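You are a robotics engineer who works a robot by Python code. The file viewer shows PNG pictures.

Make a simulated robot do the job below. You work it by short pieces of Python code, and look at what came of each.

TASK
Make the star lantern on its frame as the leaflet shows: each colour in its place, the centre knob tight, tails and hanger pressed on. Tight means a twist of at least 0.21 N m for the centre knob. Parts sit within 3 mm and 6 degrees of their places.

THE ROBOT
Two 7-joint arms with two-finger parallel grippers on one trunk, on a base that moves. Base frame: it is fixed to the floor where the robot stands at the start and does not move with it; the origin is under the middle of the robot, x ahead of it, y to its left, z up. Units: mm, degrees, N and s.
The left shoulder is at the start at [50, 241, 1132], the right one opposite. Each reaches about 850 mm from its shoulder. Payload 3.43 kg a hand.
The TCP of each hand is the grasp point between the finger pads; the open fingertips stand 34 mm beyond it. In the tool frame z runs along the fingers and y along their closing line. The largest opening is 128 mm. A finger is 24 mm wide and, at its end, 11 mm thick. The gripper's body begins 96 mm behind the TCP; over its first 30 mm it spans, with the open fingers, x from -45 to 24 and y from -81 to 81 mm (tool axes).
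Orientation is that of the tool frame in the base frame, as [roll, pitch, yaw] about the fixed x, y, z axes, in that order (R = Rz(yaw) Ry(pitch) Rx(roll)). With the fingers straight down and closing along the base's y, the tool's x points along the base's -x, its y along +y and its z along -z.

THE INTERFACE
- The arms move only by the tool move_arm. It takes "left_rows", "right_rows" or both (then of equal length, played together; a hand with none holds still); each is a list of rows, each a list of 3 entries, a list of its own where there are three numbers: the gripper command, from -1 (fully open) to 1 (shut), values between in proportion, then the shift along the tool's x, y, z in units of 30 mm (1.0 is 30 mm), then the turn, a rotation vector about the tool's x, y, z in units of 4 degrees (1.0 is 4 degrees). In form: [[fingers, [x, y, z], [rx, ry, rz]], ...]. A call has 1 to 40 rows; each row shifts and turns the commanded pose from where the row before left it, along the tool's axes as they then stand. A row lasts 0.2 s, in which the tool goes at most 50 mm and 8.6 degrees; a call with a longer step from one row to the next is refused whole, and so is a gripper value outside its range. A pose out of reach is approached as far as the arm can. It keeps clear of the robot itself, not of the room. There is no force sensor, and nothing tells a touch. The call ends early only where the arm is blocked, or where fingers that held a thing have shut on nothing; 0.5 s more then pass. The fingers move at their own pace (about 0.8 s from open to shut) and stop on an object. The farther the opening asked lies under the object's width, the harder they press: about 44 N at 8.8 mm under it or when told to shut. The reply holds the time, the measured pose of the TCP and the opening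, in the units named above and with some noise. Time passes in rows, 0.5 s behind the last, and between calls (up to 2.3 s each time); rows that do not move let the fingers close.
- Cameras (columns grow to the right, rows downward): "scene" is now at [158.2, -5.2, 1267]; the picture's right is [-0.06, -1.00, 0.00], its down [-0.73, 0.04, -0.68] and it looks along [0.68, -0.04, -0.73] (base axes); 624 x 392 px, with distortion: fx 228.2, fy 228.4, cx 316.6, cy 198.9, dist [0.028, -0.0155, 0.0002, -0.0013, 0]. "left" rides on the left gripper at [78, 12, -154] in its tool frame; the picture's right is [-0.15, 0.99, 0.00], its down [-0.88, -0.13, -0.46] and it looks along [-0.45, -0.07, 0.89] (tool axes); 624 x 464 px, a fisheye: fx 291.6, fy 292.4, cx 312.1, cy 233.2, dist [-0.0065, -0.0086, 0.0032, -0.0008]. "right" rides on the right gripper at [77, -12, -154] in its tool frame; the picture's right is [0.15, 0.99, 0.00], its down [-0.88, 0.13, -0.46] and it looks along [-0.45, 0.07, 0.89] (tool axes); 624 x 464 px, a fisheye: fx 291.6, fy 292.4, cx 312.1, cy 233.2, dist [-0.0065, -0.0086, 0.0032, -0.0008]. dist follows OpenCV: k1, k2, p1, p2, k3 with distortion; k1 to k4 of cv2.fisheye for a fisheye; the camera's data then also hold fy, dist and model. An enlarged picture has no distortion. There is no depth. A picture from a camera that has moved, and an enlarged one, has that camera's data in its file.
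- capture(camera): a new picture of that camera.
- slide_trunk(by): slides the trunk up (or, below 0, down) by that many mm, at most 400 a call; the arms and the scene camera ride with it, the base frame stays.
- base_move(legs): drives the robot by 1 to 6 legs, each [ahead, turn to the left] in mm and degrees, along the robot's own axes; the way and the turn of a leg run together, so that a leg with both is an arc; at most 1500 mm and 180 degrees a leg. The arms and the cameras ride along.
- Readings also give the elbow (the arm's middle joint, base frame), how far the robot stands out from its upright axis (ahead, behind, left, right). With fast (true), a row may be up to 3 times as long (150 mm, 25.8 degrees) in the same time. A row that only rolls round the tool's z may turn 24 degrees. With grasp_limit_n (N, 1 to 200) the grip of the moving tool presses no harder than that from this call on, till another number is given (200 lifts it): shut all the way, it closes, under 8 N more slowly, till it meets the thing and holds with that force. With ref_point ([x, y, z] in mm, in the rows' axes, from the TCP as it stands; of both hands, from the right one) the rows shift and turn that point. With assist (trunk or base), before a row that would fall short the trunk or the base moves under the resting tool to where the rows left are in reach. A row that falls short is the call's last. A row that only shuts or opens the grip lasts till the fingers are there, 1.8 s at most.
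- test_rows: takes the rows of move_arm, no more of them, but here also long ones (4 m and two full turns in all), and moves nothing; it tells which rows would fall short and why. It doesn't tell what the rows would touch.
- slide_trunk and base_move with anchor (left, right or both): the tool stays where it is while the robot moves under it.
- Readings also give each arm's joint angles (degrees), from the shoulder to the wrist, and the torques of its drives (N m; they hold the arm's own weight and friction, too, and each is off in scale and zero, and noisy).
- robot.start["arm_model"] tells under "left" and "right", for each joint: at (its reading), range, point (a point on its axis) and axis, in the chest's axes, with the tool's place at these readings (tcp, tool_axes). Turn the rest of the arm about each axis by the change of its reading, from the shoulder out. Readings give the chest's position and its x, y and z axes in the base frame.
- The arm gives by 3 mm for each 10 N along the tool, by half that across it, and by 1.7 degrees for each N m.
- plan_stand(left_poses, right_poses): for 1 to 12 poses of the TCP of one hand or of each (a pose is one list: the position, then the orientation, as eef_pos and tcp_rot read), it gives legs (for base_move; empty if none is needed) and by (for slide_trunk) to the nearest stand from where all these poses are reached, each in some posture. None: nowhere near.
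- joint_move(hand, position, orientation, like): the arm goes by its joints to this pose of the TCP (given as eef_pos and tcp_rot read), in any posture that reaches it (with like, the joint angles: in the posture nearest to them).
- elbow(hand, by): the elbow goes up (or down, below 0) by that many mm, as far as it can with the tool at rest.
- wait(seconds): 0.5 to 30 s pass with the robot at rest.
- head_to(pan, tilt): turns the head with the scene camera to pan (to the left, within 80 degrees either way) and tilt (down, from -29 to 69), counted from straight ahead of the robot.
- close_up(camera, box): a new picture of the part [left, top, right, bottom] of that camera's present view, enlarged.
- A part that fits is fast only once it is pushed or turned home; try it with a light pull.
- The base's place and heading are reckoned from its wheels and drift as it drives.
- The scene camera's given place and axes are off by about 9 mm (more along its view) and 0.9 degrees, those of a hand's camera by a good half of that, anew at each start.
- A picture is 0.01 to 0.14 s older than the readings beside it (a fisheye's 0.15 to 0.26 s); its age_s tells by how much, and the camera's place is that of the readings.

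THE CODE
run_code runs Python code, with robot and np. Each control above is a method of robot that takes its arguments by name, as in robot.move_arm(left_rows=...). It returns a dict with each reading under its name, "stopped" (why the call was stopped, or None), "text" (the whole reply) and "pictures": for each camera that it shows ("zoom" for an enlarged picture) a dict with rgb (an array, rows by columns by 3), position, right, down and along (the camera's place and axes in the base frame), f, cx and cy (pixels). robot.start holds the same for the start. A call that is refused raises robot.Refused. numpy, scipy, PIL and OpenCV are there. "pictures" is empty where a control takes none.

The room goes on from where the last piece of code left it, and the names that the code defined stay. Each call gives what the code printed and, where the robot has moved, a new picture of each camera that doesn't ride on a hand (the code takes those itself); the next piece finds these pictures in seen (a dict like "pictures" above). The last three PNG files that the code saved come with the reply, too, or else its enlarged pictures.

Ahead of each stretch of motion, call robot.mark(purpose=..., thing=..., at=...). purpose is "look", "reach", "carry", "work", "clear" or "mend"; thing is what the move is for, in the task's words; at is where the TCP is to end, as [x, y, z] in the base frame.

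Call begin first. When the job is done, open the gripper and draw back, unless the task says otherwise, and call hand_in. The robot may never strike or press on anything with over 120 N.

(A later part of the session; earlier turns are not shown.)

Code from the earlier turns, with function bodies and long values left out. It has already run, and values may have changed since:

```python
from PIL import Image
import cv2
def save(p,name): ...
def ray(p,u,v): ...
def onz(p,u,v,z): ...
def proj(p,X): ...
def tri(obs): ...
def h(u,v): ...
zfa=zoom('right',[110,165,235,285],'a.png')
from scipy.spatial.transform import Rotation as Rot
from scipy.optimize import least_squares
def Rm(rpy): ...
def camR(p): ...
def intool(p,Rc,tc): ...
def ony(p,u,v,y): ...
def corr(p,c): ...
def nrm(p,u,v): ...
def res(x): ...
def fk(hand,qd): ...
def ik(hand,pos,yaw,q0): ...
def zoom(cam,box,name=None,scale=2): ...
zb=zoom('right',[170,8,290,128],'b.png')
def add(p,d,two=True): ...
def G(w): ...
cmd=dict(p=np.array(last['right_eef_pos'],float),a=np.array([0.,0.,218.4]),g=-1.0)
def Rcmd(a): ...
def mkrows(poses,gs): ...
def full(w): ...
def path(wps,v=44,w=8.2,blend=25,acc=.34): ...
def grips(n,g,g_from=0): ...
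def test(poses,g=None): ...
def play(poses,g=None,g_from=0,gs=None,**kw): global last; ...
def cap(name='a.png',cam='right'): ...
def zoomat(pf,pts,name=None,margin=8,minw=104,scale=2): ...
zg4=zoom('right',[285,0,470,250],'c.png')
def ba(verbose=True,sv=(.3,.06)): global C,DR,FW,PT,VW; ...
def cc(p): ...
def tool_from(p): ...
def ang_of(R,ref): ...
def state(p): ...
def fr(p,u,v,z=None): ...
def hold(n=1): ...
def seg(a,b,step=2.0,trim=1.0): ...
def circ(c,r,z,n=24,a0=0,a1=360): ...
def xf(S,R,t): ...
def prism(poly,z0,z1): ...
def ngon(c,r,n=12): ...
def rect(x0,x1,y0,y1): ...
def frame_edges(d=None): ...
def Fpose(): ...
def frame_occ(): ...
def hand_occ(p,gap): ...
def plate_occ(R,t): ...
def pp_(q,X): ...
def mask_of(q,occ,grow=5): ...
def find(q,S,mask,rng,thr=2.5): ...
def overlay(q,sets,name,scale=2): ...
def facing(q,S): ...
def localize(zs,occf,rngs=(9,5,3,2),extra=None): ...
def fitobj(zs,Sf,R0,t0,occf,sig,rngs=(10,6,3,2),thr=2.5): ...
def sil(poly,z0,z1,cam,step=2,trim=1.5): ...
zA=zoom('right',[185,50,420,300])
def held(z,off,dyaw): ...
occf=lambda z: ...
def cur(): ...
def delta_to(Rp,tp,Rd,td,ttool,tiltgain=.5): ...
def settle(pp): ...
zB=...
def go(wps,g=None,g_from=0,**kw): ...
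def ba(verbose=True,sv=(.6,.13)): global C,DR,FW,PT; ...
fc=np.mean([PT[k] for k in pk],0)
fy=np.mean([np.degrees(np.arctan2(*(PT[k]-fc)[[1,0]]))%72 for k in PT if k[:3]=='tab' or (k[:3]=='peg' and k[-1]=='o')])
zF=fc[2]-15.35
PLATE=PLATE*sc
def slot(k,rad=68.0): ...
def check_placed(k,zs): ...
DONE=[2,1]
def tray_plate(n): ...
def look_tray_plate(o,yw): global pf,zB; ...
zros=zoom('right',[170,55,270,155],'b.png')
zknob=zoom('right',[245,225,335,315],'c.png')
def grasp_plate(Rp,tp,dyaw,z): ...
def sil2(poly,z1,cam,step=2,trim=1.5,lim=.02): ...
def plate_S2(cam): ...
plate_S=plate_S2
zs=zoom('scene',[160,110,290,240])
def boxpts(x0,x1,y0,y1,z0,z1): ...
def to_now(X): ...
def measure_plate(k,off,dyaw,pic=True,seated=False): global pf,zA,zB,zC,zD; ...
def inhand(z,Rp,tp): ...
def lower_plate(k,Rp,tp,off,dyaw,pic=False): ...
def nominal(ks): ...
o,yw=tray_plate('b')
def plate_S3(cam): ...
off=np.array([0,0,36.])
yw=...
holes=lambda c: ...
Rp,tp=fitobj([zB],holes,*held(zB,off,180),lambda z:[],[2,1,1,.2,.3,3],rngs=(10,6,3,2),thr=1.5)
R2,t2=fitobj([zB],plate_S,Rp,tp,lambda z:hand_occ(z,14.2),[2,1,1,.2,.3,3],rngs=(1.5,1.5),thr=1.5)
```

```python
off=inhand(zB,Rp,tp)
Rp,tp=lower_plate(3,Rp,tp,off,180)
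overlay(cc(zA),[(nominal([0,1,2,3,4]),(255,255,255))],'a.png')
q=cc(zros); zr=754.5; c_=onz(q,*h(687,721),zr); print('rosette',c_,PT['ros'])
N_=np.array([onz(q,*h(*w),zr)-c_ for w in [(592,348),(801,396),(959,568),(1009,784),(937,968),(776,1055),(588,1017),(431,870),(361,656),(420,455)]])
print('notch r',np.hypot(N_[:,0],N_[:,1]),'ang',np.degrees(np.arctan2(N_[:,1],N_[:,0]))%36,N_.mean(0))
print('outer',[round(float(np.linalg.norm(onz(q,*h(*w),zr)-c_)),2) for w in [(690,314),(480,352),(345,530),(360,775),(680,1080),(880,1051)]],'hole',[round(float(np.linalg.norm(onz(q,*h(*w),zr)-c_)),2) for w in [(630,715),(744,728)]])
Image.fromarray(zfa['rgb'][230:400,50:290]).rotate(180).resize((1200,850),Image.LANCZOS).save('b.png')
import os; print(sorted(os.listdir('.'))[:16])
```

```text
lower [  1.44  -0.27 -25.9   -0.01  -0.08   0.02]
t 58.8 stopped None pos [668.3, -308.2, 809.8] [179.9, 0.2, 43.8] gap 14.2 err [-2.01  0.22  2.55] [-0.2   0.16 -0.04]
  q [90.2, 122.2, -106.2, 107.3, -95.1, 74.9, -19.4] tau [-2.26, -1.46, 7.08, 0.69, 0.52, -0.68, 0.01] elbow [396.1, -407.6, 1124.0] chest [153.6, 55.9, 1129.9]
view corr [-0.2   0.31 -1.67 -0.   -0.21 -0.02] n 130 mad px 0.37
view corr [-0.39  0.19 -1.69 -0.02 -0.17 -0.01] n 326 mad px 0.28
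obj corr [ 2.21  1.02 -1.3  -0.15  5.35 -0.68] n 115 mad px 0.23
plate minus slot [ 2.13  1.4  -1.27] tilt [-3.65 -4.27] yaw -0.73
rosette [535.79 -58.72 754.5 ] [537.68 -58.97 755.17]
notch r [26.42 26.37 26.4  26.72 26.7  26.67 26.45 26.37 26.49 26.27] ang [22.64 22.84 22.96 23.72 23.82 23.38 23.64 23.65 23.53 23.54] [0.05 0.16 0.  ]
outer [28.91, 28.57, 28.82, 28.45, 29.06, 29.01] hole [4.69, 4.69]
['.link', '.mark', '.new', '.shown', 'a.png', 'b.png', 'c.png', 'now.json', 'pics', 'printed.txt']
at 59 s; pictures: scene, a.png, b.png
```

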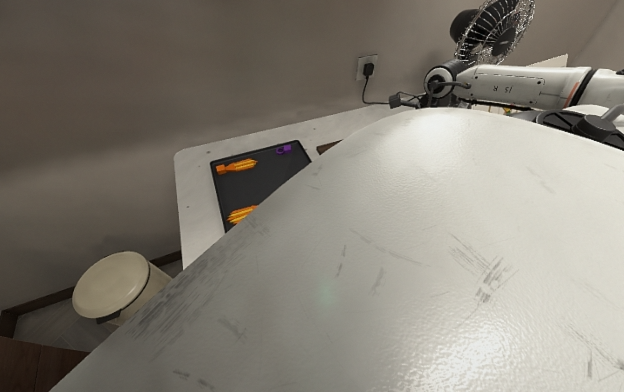

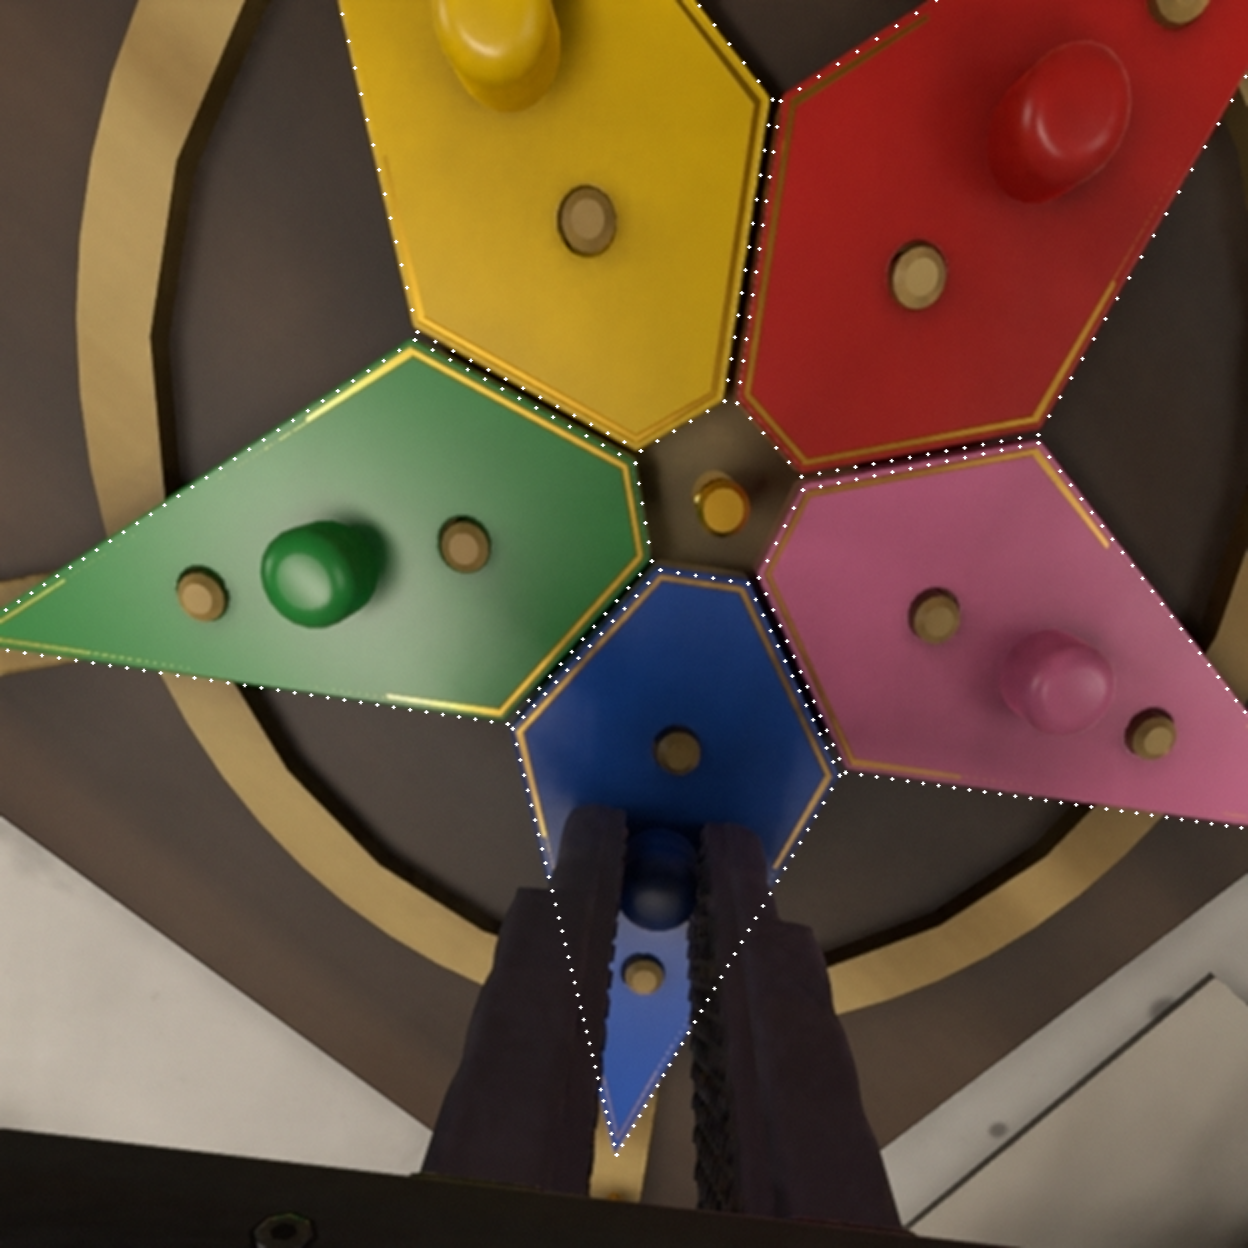

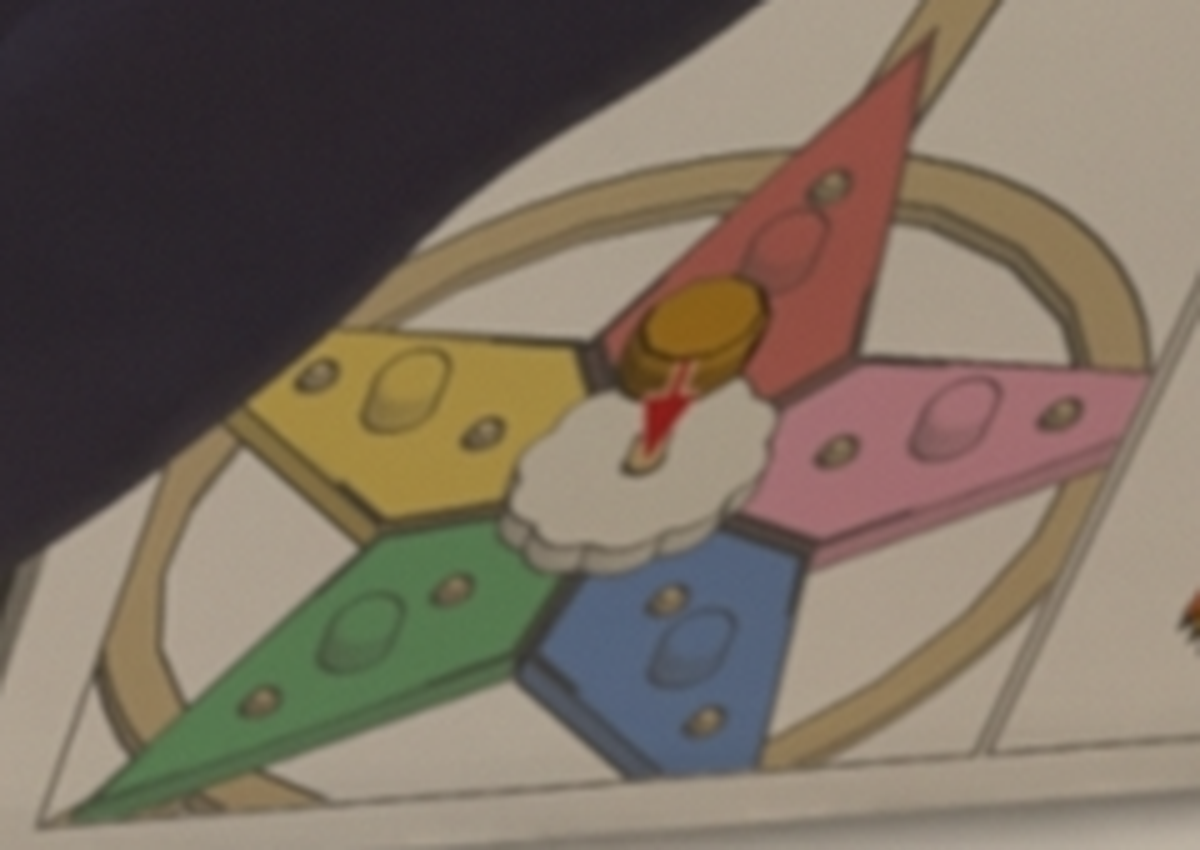

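```python
DONE.append(3); PLACED=[o_ for j in DONE for o_ in plate_occ(Rm([0,0,fy+72*j]),slot(j))]
ro=PT['ros'].copy()
for zt_,zh in[(855,810)]:
    pp=path([[*cmd['p'][:2],855,cmd['a'][2]],[*ro[:2],835,77.4],[*ro[:2],zh,77.4]]); test(pp,G(70)); print(pp[:,:3])
q=cc(zg4)
for z in(750,754): print([Rm([0,0,8]).T@(onz(q,*h(*w),z)-ro) for w in [(410,4),(1247,232),(120,330),(100,600)]])
print('rim z',tri([(cc(zg4),*h(150,8)),(cc(zb),*h(660,20))]))
```

```text
10 right hand would fall short: row 8, 9 (row 8: joint 4 at its end (1 is at the shoulder); short by 30.0 mm and 3.0 degrees; the last pose is in reach with the trunk moved by 50.0 mm; with assist the robot looks for a place from which the rows are in reach)
[[ 670.31 -308.42  821.37]
 [ 665.8  -299.94  845.72]
 [ 646.67 -263.97  851.26]
 [ 627.22 -227.38  848.5 ]
 [ 607.78 -190.81  845.57]
 [ 588.34 -154.24  842.64]
 [ 568.89 -117.67  839.71]
 [ 549.52  -81.23  835.24]
 [ 537.81  -59.2   824.09]
 [ 537.68  -58.97  810.  ]]
[array([-60.41,   3.27,  -5.17]), array([-59.59, 167.59,  -5.17]), array([ -7.03, -42.55,  -5.17]), array([ 39.41, -42.21,  -5.17])]
[array([-58.67,   3.21,  -1.17]), array([-57.87, 164.88,  -1.17]), array([ -6.15, -41.87,  -1.17]), array([ 39.53, -41.54,  -1.17])]
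rim z (array([ 494.93, -105.92,  757.05]), [np.float64(0.12312385347635975), np.float64(0.1231238534763413)])
at 59 s; pictures: scene
```

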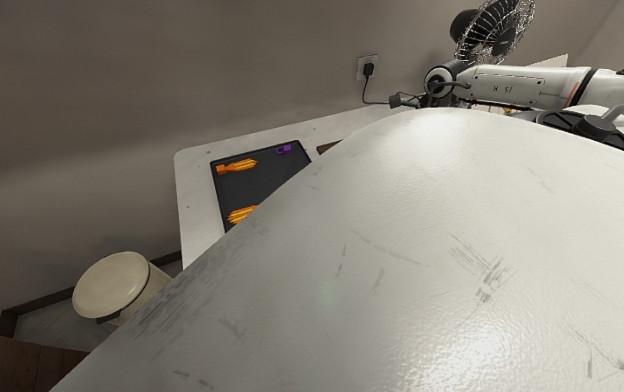

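```python
robot.mark(purpose='clear',thing='blue star point',at=[*cmd['p'][:2],878])
c=cur()+[0,0,2,0,0,0]; r=play(np.array([c,c]),gs=[1.0,G(40)])
if r['right_finger_gap']>30:
    z0=r['right_eef_pos'][2]; r=robot.slide_trunk(by=70); last=r
    print(r['stopped'],r['right_eef_pos'],r['right_tcp_rot'],r['chest position'],r['right_finger_gap'],cmd)
    cmd['p'][2]+=70
    pp=path([[ro[0]+8,ro[1]-12,832,77.4],[*ro[:2],806,77.4]]); test(pp,G(72)); print(pp[:,:3])
```

```text
t 60.1 stopped None pos [669.9, -307.2, 808.8] [180.0, 0.1, 43.8] gap 40.1 err [-0.41  1.22 -0.45] [-0.06  0.15 -0.04]
  q [90.2, 122.2, -106.1, 107.3, -95.0, 74.9, -19.5] tau [-2.08, 0.66, 7.55, 0.12, -0.12, 0.12, 0.0] elbow [396.1, -407.6, 1124.0] chest [154.0, 56.0, 1129.7]
None [668.9, -308.2, 876.4] [179.9, 0.1, 43.8] [155.4, 55.0, 1200.0] 40.1 {'p': array([ 670.31, -308.42,  809.25]), 'a': array([-0.01, -0.08, 43.84]), 'g': 0.375}
9 every row is in reach
[[ 663.71 -295.84  876.75]
 [ 650.5  -270.68  871.74]
 [ 631.08 -233.68  864.38]
 [ 611.67 -196.69  857.02]
 [ 592.25 -159.69  849.65]
 [ 572.83 -122.69  842.29]
 [ 553.5   -86.18  832.73]
 [ 541.57  -64.79  818.62]
 [ 537.68  -58.97  806.  ]]
at 62 s; pictures: scene
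```

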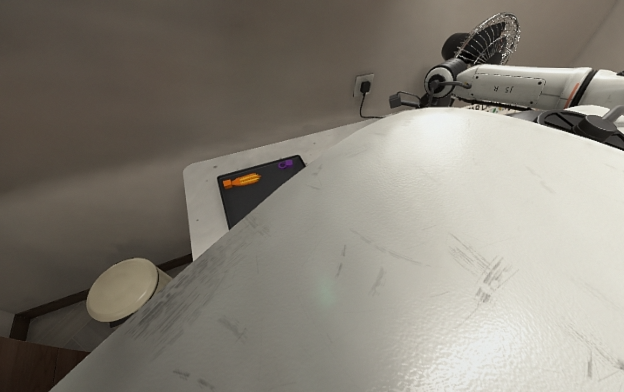

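```python
robot.mark(purpose='reach',thing='white rosette',at=[*ro[:2],782])
go([[ro[0]+8,ro[1]-12,832,77.4],[*ro[:2],806,77.4]],G(70))
RD=dict(rc=17.0,rp=12.05)
def ros_all():
    L=[]
    for j in range(10):
        a=18+36*j; c=RD['rc']*np.array([np.cos(np.radians(a)),np.sin(np.radians(a))]); L.append(circ(c,RD['rp'],0,11,a-35,a+35))
    return np.concatenate(L)
def ros_S(cam):
    S=ros_all(); out=np.cross(S[:,3:6],[0,0,1]); f_=np.sum(out*(cam-S[:,:3]),1)/cam[2]
    return np.r_[S[(f_<.01)|(f_>.12)],circ([0,0],4.65,0,36)]
for rc,rp in[(15,14),(16,13),(17,12),(18,11),(19,10)]:
    RD=dict(rc=rc,rp=rp); print(RD,end=' '); fitobj([zros],ros_S,Rm([0,0,23.4]),np.array([535.8,-58.7,754.5]),lambda z:[],[2,2,2,.1,.1,2],rngs=(6,3))
RD=dict(rc=17.0,rp=12.0)
pf=cap('a.png'); zB=zoom('right',[245,130,375,250])
Rp,tp=fitobj([zB],ros_S,Rm([0,0,23.4]),ro,lambda z:hand_occ(z,70),[3,3,2,.1,.1,2],rngs=(16,10,6,3,2)); print(tp,Rot.from_matrix(Rp).as_euler('xyz',degrees=True)); state(zB)
overlay(cc(zB),[(xf(np.r_[ros_all(),circ([0,0],4.65,0,36)],Rp,tp),(255,0,0))],'b.png')
```

```text
t 64.0 stopped None pos [536.2, -56.9, 804.6] [180.0, -0.2, 77.3] gap 70.2 err [-1.48  2.07 -1.4 ] [ 0.2  -0.04 -0.1 ]
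  q [82.0, 86.0, -125.0, 138.4, -125.3, 63.4, 22.4] tau [2.81, 1.84, 5.51, 2.76, -0.07, -0.03, -0.02] elbow [566.5, -321.6, 1182.6] chest [155.7, 55.0, 1201.5]
{'rc': 15, 'rp': 14} obj corr [ 0.34 -0.89 -2.91  0.01  0.   -0.32] n 117 mad px 0.55
{'rc': 16, 'rp': 13} obj corr [ 0.37 -0.86 -2.83  0.01  0.    0.01] n 131 mad px 0.46
{'rc': 17, 'rp': 12} obj corr [ 0.31 -0.66 -2.19  0.01 -0.   -0.05] n 132 mad px 0.35
{'rc': 18, 'rp': 11} obj corr [ 0.24 -0.44 -1.51  0.01 -0.   -0.  ] n 132 mad px 0.24
{'rc': 19, 'rp': 10} obj corr [ 0.17 -0.26 -0.94  0.01 -0.    0.02] n 132 mad px 0.14
obj corr [ 0.09 -1.18 -2.01  0.   -0.01  0.  ] n 133 mad px 0.3
[537.77 -60.15 753.16] [ 0.   -0.01 23.4 ]
tool [537.67 -57.8  804.5    0.08   0.1   77.15] minus cmd [-0.01  1.17 -1.5   0.08  0.1  -0.25]
at 64 s; pictures: scene, a.png, b.png
```

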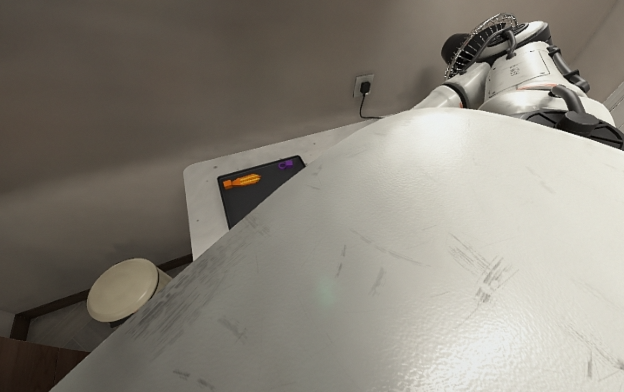

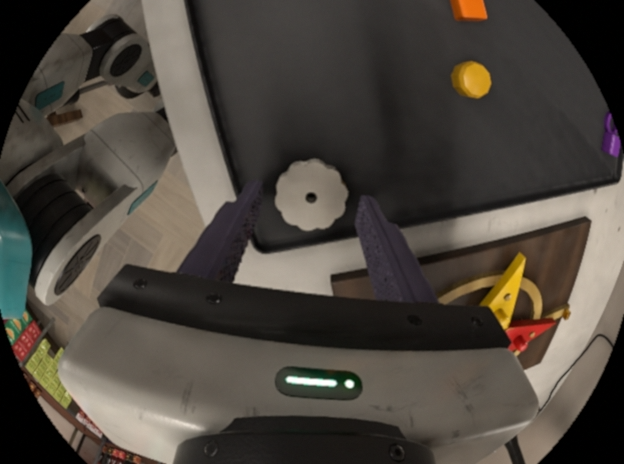

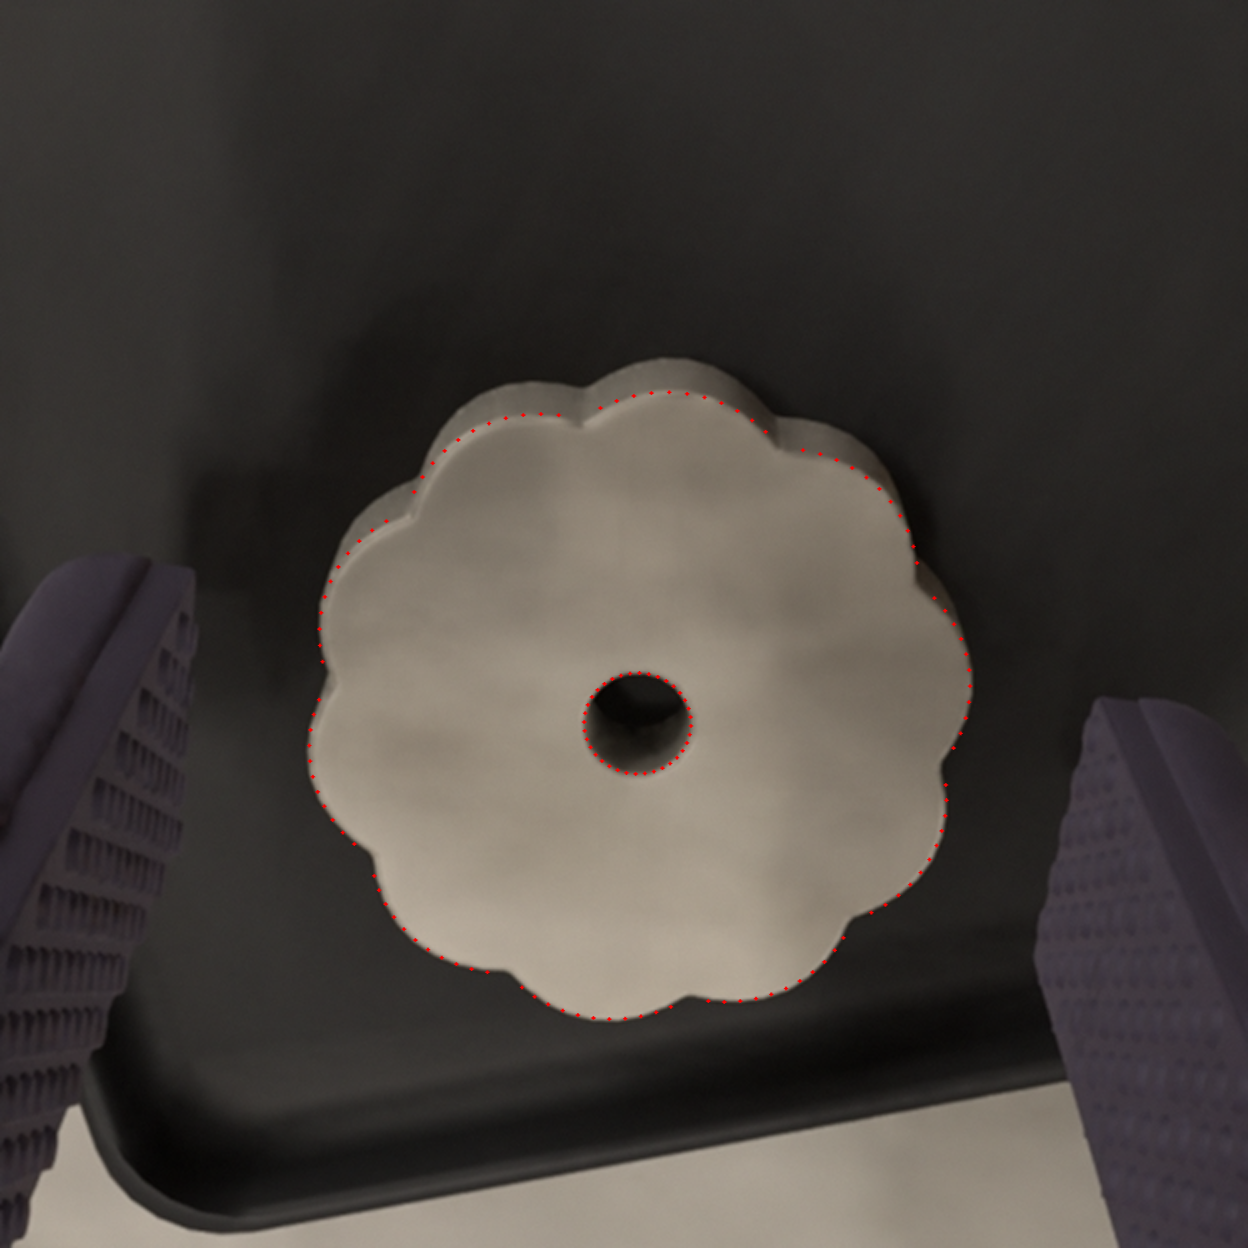

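```python
RD=dict(rc=20.0,rp=9.0)
Rp,tp=fitobj([zB],ros_S,Rm([0,0,23.4]),ro,lambda z:hand_occ(z,70),[3,3,2,.1,.1,2],rngs=(16,10,6,3,2)); print(tp,Rot.from_matrix(Rp).as_euler('xyz',degrees=True))
zknob2=zoom('right',[440,50,505,110],'c.png',1)
m=state(zB)[0]; d=np.r_[tp+[0,0,26.8]-m[:3],0,0,77.4-m[5]]; print(d)
play(path([cur()+d],v=18,acc=.5)); r=play(hold(),1.0)
if 50<r['right_finger_gap']<59:
    pp=path([[cmd['p'][0]+2,cmd['p'][1]-2,828,77.4],[600,-130,852,97],[*fc[:2],854,133.8],[*fc[:2],844,133.8]],v=40,blend=20); test(pp); print(pp)
```

```text
obj corr [ 0.16 -0.56 -0.36  0.   -0.   -0.09] n 133 mad px 0.15
[537.84 -59.53 754.81] [ 0.   -0.   23.31]
tool [537.67 -57.8  804.5    0.08   0.1   77.15] minus cmd [-0.01  1.17 -1.5   0.08  0.1  -0.25]
[  0.17  -1.73 -22.89   0.     0.     0.25]
t 65.0 stopped None pos [536.7, -59.5, 782.2] [179.9, -0.2, 77.7] gap 70.2 err [-1.16  1.2  -0.91] [ 0.17 -0.14  0.05]
  q [78.7, 83.1, -126.4, 135.4, -128.8, 59.8, 24.5] tau [3.06, 1.88, 5.55, 2.4, -0.05, 0.03, 0.02] elbow [574.1, -310.1, 1179.5] chest [155.7, 54.9, 1201.5]
t 66.3 stopped None pos [536.5, -59.5, 782.3] [-180.0, -0.2, 77.7] gap 54.2 err [-1.36  1.2  -0.81] [ 0.2  -0.04  0.05]
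  q [78.7, 83.1, -126.4, 135.4, -128.8, 59.8, 24.4] tau [3.33, 1.82, 5.63, 2.65, -0.04, 0.09, 0.03] elbow [574.1, -310.1, 1179.5] chest [155.7, 54.9, 1201.5]
10 every row is in reach
[[ 538.45  -61.3   796.52    0.      0.     77.58]
 [ 543.45  -66.76  821.45    0.      0.     78.73]
 [ 566.85  -92.91  838.71    0.      0.     86.2 ]
 [ 591.92 -120.92  846.94    0.      0.     94.3 ]
 [ 617.43 -149.35  851.3     0.      0.    102.4 ]
 [ 643.28 -178.1   852.73    0.      0.    110.51]
 [ 669.25 -206.96  853.17    0.      0.    118.61]
 [ 695.22 -235.82  853.31    0.      0.    126.71]
 [ 712.88 -255.44  851.83    0.      0.    132.22]
 [ 717.94 -261.07  844.      0.      0.    133.8 ]]
at 66 s; pictures: scene, c.png
```

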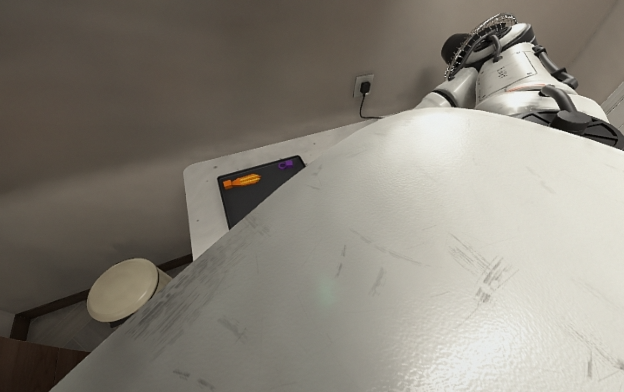

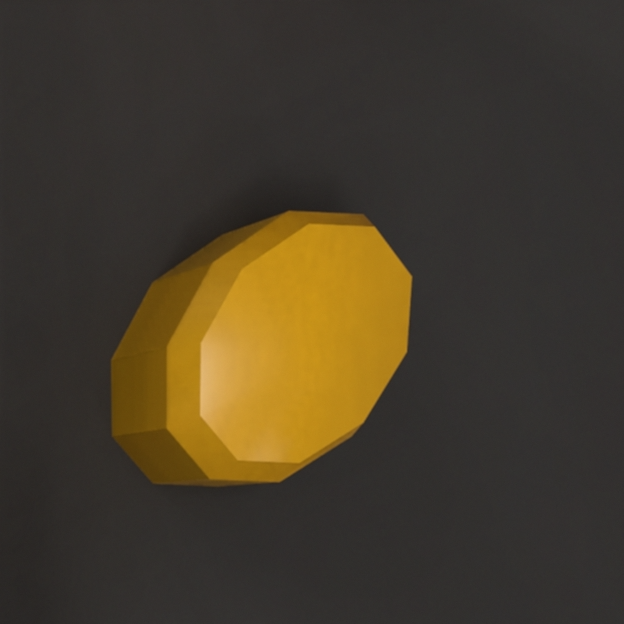

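```python
robot.mark(purpose='carry',thing='white rosette',at=[*fc[:2],zF+24+27])
pp=settle(pp); play(np.r_[pp,pp[-1:]])
def locate(heldocc,boxes=([185,30,425,300],[130,60,290,290],[340,60,490,300]),extra=None):
    global pf
    pf=cap(None); gap=last['right_finger_gap']; zs=[zoom('right',b) for b in boxes]
    VW.setdefault(tuple(zs[0]['position']),np.array([-.7,0,0,0,0,0]))
    occf=lambda z: hand_occ(z,gap)+frame_occ()+PLACED+heldocc(z)
    localize(zs[:1],occf,rngs=(14,10,7),extra=extra); localize(zs,occf,extra=extra); return zs
off=np.array([0,0,27.])
def ros_occ(R,t): return [prism(ngon([0,0],30,16),-12,0)@R.T+t]
def measure_ros():
    global zs,zB
    zs=locate(lambda z:ros_occ(*held(z,off,18))); zB=zoom('right',[255,150,370,270])
    Rp,tp=fitobj([zB],ros_S,*held(zB,off,18),lambda z:hand_occ(z,54),[2,1,1,.5,1,2],rngs=(16,10,6,3,2))
    print('rosette minus seat',tp-[*fc[:2],zF+24],'axis',np.degrees(Rp[:2,2]),'yaw',(Rot.from_matrix(Rp).as_euler('xyz',degrees=True)[2]-fy+18)%36-18,inhand(zB,Rp,tp))
    overlay(cc(zs[0]),[(xf(frame_edges(),*Fpose()),(255,0,0)),(nominal(DONE),(255,255,255)),(xf(np.r_[ros_all(),circ([0,0],4.65,0,36)],Rp,tp),(0,0,255))],'a.png')
    return Rp,tp
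Rp,tp=measure_ros()
```

```text
t 68.8 stopped None pos [718.1, -261.4, 844.2] [-179.9, 0.1, 133.6] gap 54.2 err [ 0.16 -0.33  0.2 ] [-0.14  0.   -0.2 ]
  q [83.3, 107.3, -108.0, 99.8, -92.5, 65.7, -102.3] tau [0.36, 1.94, 7.79, -0.04, -0.07, 0.0, 0.06] elbow [474.1, -386.2, 1200.5] chest [154.8, 54.8, 1202.5]
view corr [-1.02 -0.06 -0.42  0.03 -0.03 -0.07] n 211 mad px 0.35
view corr [-1.03 -0.07 -0.43  0.03 -0.03 -0.07] n 451 mad px 0.32
obj corr [ 0.01 -0.25 -0.07  0.17 -0.02 -0.33] n 105 mad px 0.13
rosette minus seat [ 0.18  0.54 31.61] axis [-0.07  0.11] yaw -0.5366880558004539 [-0.19 -0.16 27.07]
at 69 s; pictures: scene, a.png
```

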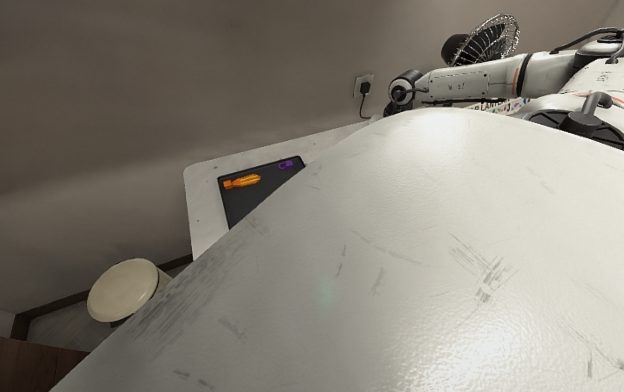

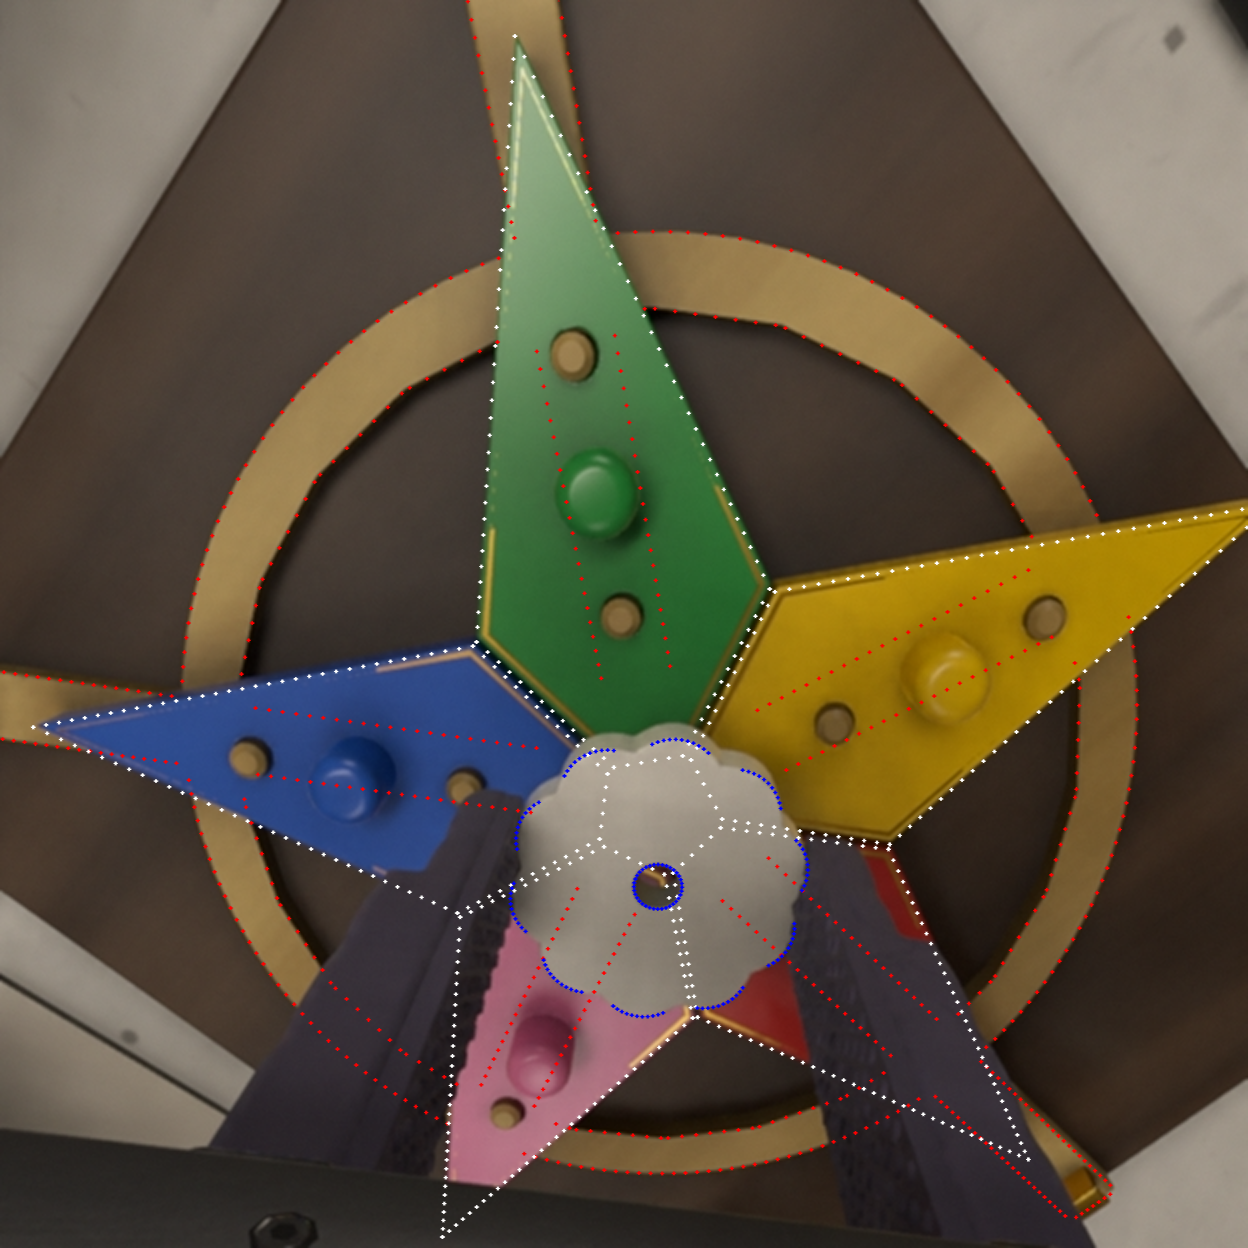

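```python
off=inhand(zB,Rp,tp)
d=np.array([-.25,-.4,-32.4,0,0,.5]); c=cur(); a=d*[1,1,0,1,1,1]
play(np.array([c+a+[0,0,z,0,0,0] for z in(-4,-8,-13,-21,-28,-31.5,-32.4)]))
Rp,tp=measure_ros()
```

```text
t 70.3 stopped None pos [717.4, -260.9, 812.2] [-180.0, 0.3, 134.0] gap 54.2 err [-0.29  0.57  0.6 ] [-0.22 -0.21 -0.3 ]
  q [81.1, 104.4, -112.4, 97.5, -92.3, 58.9, -102.2] tau [-0.06, 1.36, 6.05, 0.16, 0.33, 0.14, 0.02] elbow [489.1, -379.7, 1204.4] chest [154.7, 54.9, 1202.5]
view corr [-0.13 -0.08 -1.08  0.06 -0.01 -0.06] n 176 mad px 0.37
view corr [-0.13 -0.09 -1.06  0.07 -0.01 -0.05] n 376 mad px 0.33
obj corr [-0.    0.06 -0.02  0.16 -0.   -0.32] n 98 mad px 0.15
rosette minus seat [-0.33  0.25  0.99] axis [-0.18  0.13] yaw -0.08877767193072827 [-0.15 -0.12 27.09]
at 70 s; pictures: scene, a.png
```

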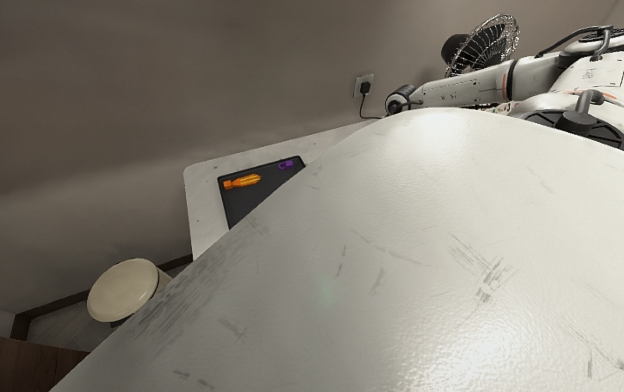

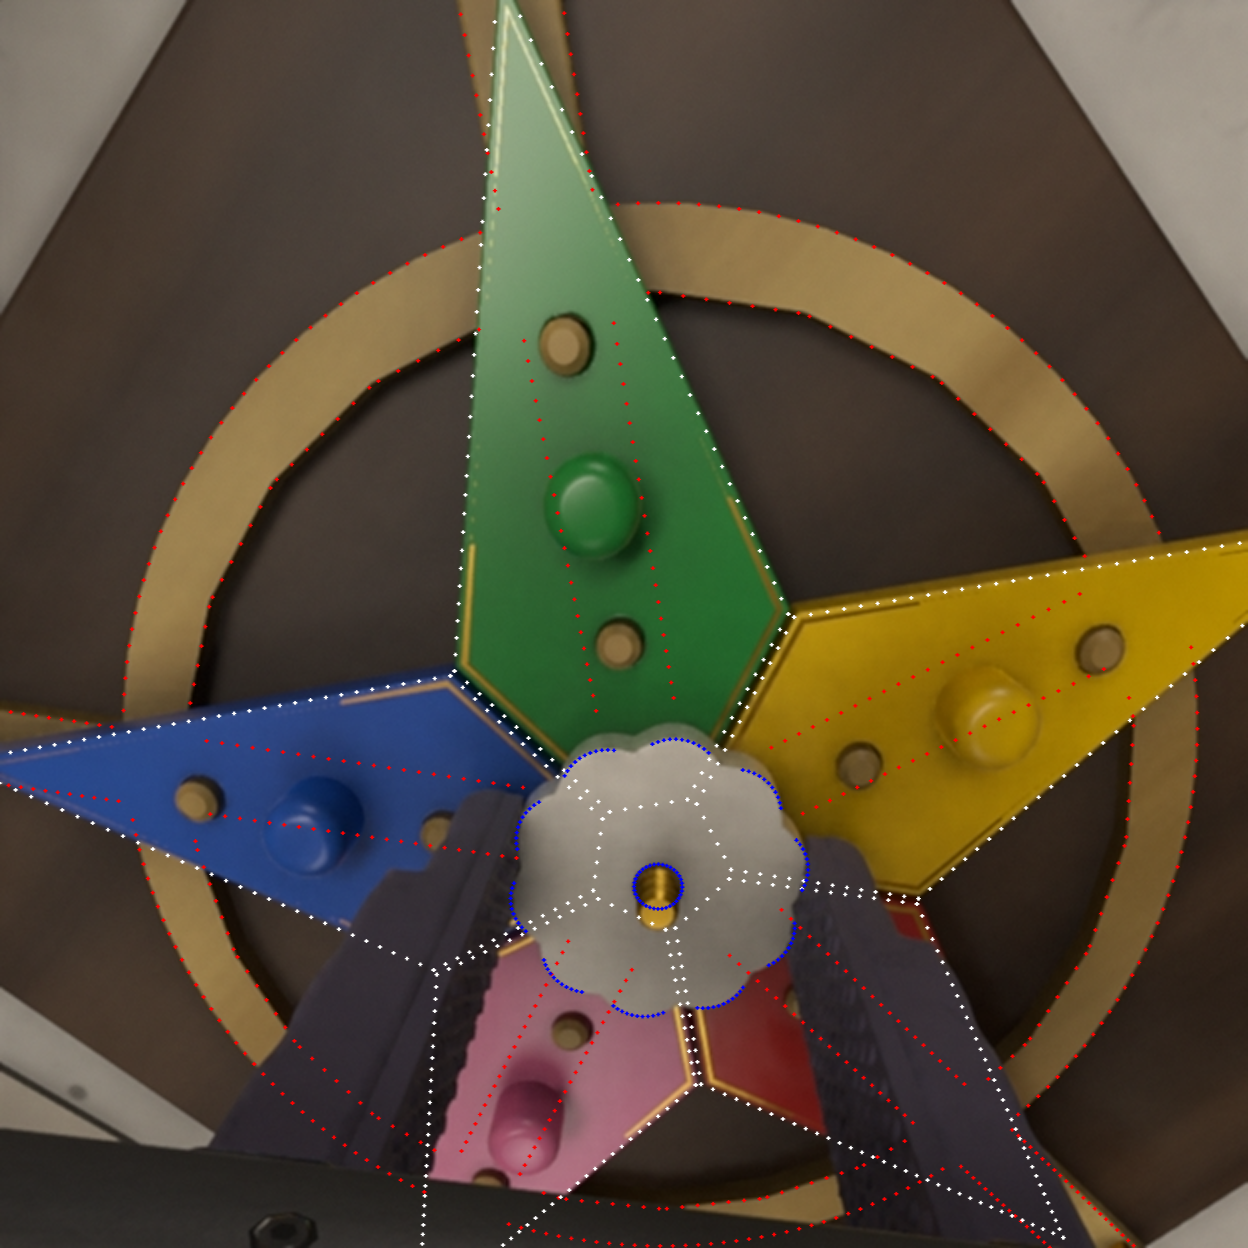

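```python
KO=[(zknob,np.array([-1.63,.57,-.76]),[(2,h(*w)) for w in[(574,522),(700,529),(790,597),(813,686),(772,774),(678,821),(565,812),(472,750),(444,661),(479,575)]]+[(1,h(*w)) for w in[(573,465),(712,473),(813,547),(845,654),(422,627),(462,525)]]+[(0,h(*w)) for w in[(589,363),(720,371),(818,440),(850,547),(486,417)]]),
(zknob2,np.array([.16,-.56,-.36]),[(2,w) for w in[(308,224),(374,226),(412,275),(408,351),(362,425),(299,463),(237,461),(201,415),(202,342),(243,269)]]+[(1,w) for w in[(167,346),(166,428),(207,479),(213,263),(289,211),(280,482)]]+[(0,w) for w in[(112,359),(111,435),(153,483),(151,285)]])]
def kres(x):
    out=[]
    for j,(z,o_,L) in enumerate(KO):
        q=cc(z); a=np.radians(x[3]+36*np.arange(10))
        for lv,w in L:
            r_=x[5] if lv==2 else x[4]; X=np.c_[r_*np.cos(a),r_*np.sin(a),np.full(10,[0,x[6],x[7]][lv])]+x[:3]+o_+(x[8:11] if j else -x[8:11])
            e=pp_(q,X)-w; out+=list(e[np.argmin(np.linalg.norm(e,axis=1))])
    return np.r_[out,x[8:11]/.1]
best=min((least_squares(kres,[673,34,743.3,a0,14,12,12,16,0,0,0]) for a0 in(0,12,24)),key=lambda s:s.cost); print(best.x,best.cost); KX=best.x
```

```text
[672.5   34.28 741.84  29.32  15.15  13.14  13.98  18.15   0.    -0.06  -0.03] 38.93547453546881
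at 70 s; pictures: none, as the robot has not moved
```

```python
PLACED+=ros_occ(np.eye(3),np.array([*fc[:2],zF+24]))
robot.mark(purpose='clear',thing='white rosette',at=[*fc[:2],852])
r=play(hold(),G(65))
ko=np.array([672.5,34.3,761.3])
if r['right_finger_gap']>61:
    robot.mark(purpose='reach',thing='centre knob',at=[*ko[:2],782])
    go([[*cmd['p'][:2],858,cmd['a'][2]],[*ko[:2],845,173.3],[*ko[:2],812,173.3]],G(50),4)
def dec(r): a=np.radians(36*np.arange(10)); return np.c_[r*np.cos(a),r*np.sin(a)]
def knob_S(cam):
    V=np.r_[np.c_[dec(13.05),np.zeros(10)],np.c_[dec(15.05),np.full(10,-4.1)],np.c_[dec(15.05),np.full(10,-18)]]
    uv=(V[:,:2]-cam[:2])/(cam[2]-V[:,2:]); hl=cv2.convexHull((uv*1000).astype(np.float32),returnPoints=False).ravel()
    return np.concatenate([seg(V[a],V[b],.8,.6) for a,b in zip(hl,np.roll(hl,-1))])
def knob_all(): return np.concatenate([sil2(dec(r_),z,np.array([0,0,1e4]),1,0,9) for r_,z in[(13.05,0),(15.05,-4.1)]])
pf=cap('a.png'); zB=zoom('right',[270,155,355,240])
Rp,tp=fitobj([zB],knob_S,Rm([0,0,29.3]),ko,lambda z:hand_occ(z,50),[3,3,1,.1,.1,2],rngs=(24,14,8,4,2)); print(tp,Rot.from_matrix(Rp).as_euler('xyz',degrees=True)); state(zB)
overlay(cc(zB),[(xf(np.r_[knob_all(),knob_S(Rp.T@(cc(zB)['position']-tp))],Rp,tp),(255,255,255))],'b.png')
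```

```text
t 71.1 stopped None pos [717.0, -259.8, 812.2] [-180.0, 0.3, 134.0] gap 64.8 err [-0.69  1.67  0.6 ] [-0.22 -0.21 -0.3 ]
  q [81.1, 104.4, -112.4, 97.7, -92.4, 58.9, -102.0] tau [-0.45, 1.98, 6.27, -0.02, 0.01, 0.5, 0.07] elbow [489.1, -379.7, 1204.4] chest [154.7, 55.0, 1202.5]
t 73.9 stopped None pos [672.3, 33.4, 812.3] [180.0, 0.1, 173.2] gap 50.2 err [-0.2 -0.9  0.3] [-0.01 -0.1  -0.1 ]
  q [79.2, 67.2, -106.3, 108.9, -103.4, 66.8, -89.6] tau [7.97, 1.71, 7.58, 1.17, -0.04, 0.0, 0.02] elbow [622.5, -234.5, 1172.3] chest [154.8, 54.8, 1202.0]
obj corr [-2.15  0.44 -0.89  0.   -0.    0.03] n 141 mad px 0.08
[670.35  34.74 760.41] [ 0.   -0.   29.33]
tool [672.67  34.58 811.88  -0.01  -0.13 173.12] minus cmd [ 0.17  0.28 -0.12 -0.01 -0.13 -0.18]
at 74 s; pictures: scene, a.png, b.png
```

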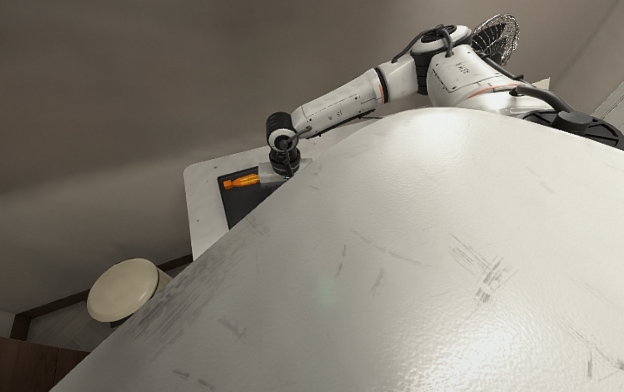

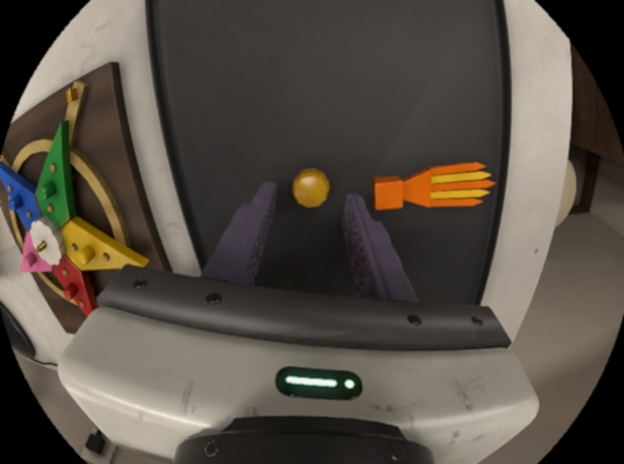

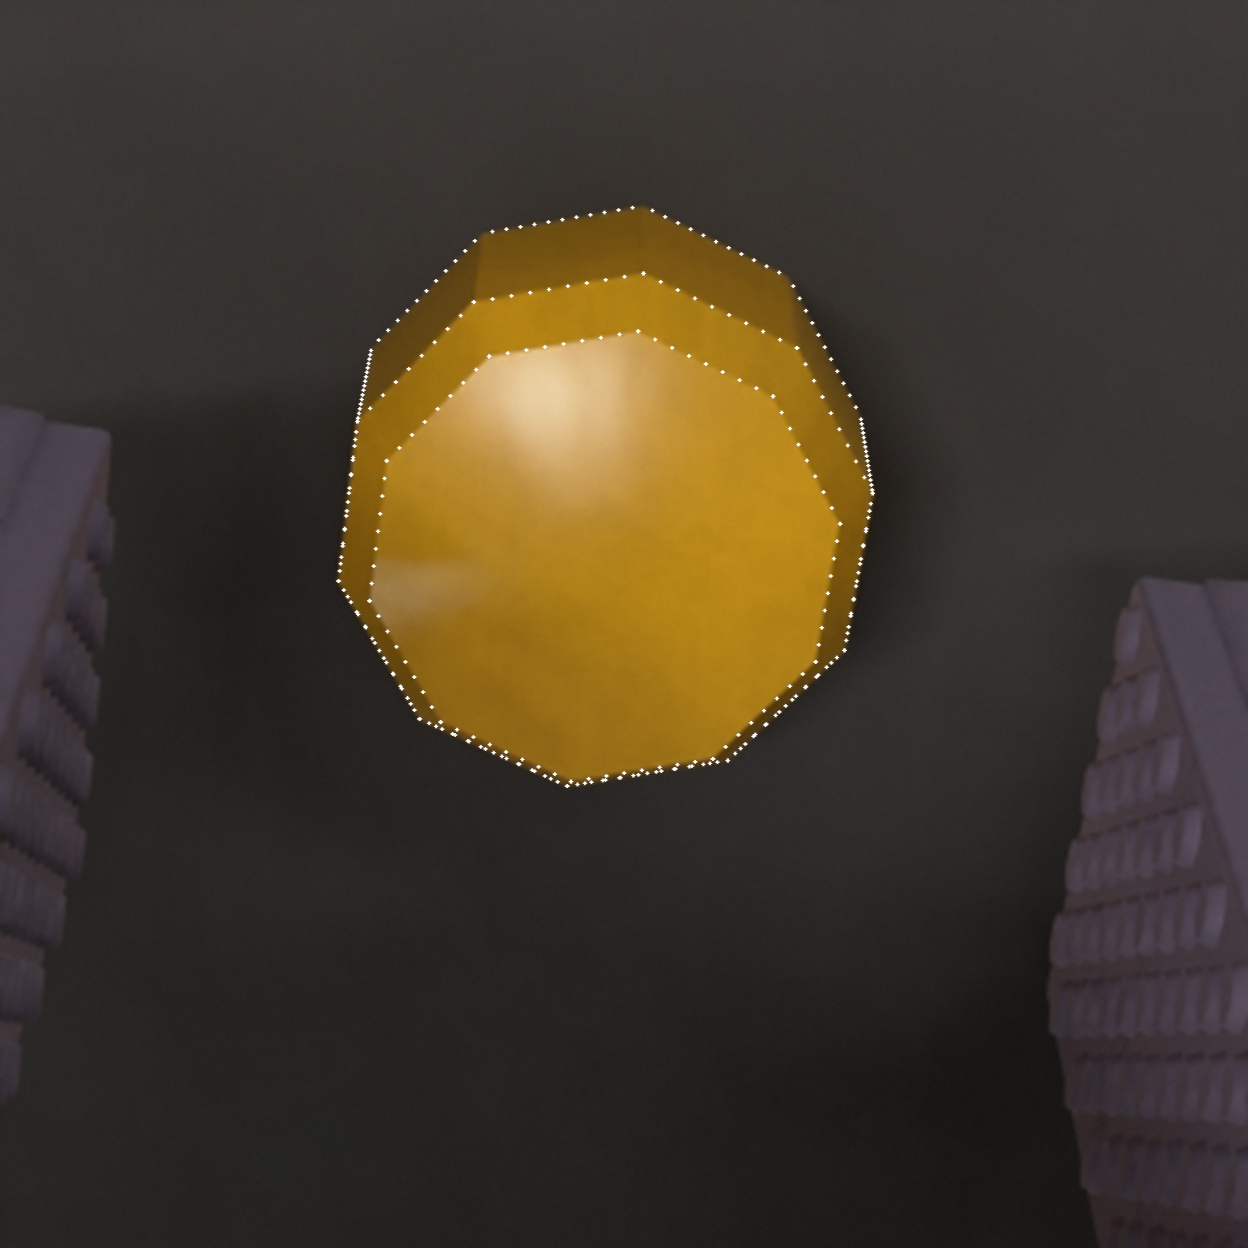

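```python
zt1c=zoom('right',[368,150,500,225],'b.png'); zoom('right',[28,225,66,265],'c.png',1); zk_view=zB
m=state(zB)[0]; d=np.r_[tp+[0,0,19.8]-m[:3],0,0,173.3-m[5]]; print(d)
play(path([cur()+d],v=22,acc=.5)); r=play(hold(),1.0,grasp_limit_n=12)
off=np.array([0,0,19.8])
def knob_occ(R,t): return [prism(ngon([0,0],15.5,10),-18,0)@R.T+t]
def measure_knob(kyaw=0,pic=True):
    global zs,zB
    zs=locate(lambda z:knob_occ(*held(z,off,0))); zB=zoom('right',[265,175,350,260])
    Rp,tp=fitobj([zB],lambda c:np.r_[knob_S(c),sil2(dec(13.05),0,np.array([0,0,1e4]),1.5,1,9)],*held(zB,off,kyaw),lambda z:hand_occ(z,last['right_finger_gap']),[2,.5,1,.3,.7,3],rngs=(20,12,6,3,2),thr=1.5)
    tt_,Rt_=tool_from(zB)
    print('knob minus seat',tp-[*fc[:2],zF+42],'axis',np.degrees(Rp[:2,2]),'in hand',inhand(zB,Rp,tp),'yaw in hand',Rot.from_matrix((Rt_@Rm([180,0,0])).T@Rp).as_euler('xyz',degrees=True)[2].round(2))
    overlay(cc(zs[0]),[(xf(frame_edges(),*Fpose()),(255,0,0))],'a.png',1)
    if pic: overlay(cc(zB),[(xf(knob_all(),Rp,tp)[::2],(255,255,255))],'d.png',1)
    return Rp,tp
if 25<r['right_finger_gap']<31:
    robot.mark(purpose='carry',thing='centre knob',at=[*fc[:2],835])
    go([[*cmd['p'][:2],835,cmd['a'][2]],[700,-150,856,184],[*fc[:2],856,190],[*fc[:2],842,190]],v=42,blend=20)
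    Rp,tp=measure_knob()
```

```text
tool [672.67  34.58 811.88  -0.01  -0.13 173.12] minus cmd [ 0.17  0.28 -0.12 -0.01 -0.13 -0.18]
[ -2.33   0.16 -31.66   0.     0.     0.18]
t 75.0 stopped None pos [668.3, 36.3, 780.2] [180.0, 0.1, 173.1] gap 50.2 err [-1.87  1.84 -0.14] [-0.01 -0.1  -0.38]
  q [75.4, 64.7, -107.4, 106.4, -106.2, 62.8, -88.1] tau [8.42, 2.55, 7.34, 1.05, -0.02, -0.01, -0.05] elbow [627.3, -225.7, 1156.6] chest [154.8, 54.9, 1202.0]
t 76.9 stopped None pos [668.4, 36.0, 780.0] [180.0, 0.1, 173.1] gap 29.8 err [-1.77  1.54 -0.34] [-0.01 -0.1  -0.38]
  q [75.3, 64.8, -107.4, 106.4, -106.3, 62.8, -88.1] tau [8.64, 2.02, 7.67, 1.18, 0.04, 0.08, 0.0] elbow [627.3, -225.7, 1156.6] chest [154.8, 54.8, 1202.0]
t 79.6 stopped None pos [718.0, -261.3, 841.3] [-179.8, 0.3, -170.0] gap 29.3 err [ 0.06 -0.23 -0.7 ] [-0.14 -0.33 -0.  ]
  q [80.5, 107.2, -106.3, 99.9, -91.7, 64.3, -158.8] tau [0.55, 2.12, 7.74, -0.11, -0.07, 0.08, 0.04] elbow [473.7, -382.7, 1204.9] chest [155.6, 55.6, 1200.0]
view corr [ 0.01  1.78 -0.28  0.06  0.3  -0.11] n 210 mad px 0.36
view corr [ 0.02  2.04 -0.22  0.12  0.3  -0.11] n 440 mad px 0.32
obj corr [ -2.16  -0.37   6.65   0.04 -10.29  -0.38] n 98 mad px 0.18
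knob minus seat [-0.18  0.85 25.13] axis [-10.43  -0.07] in hand [ 2.16  0.02 13.14] yaw in hand -0.22
at 80 s; pictures: scene, c.png, a.png, d.png
```

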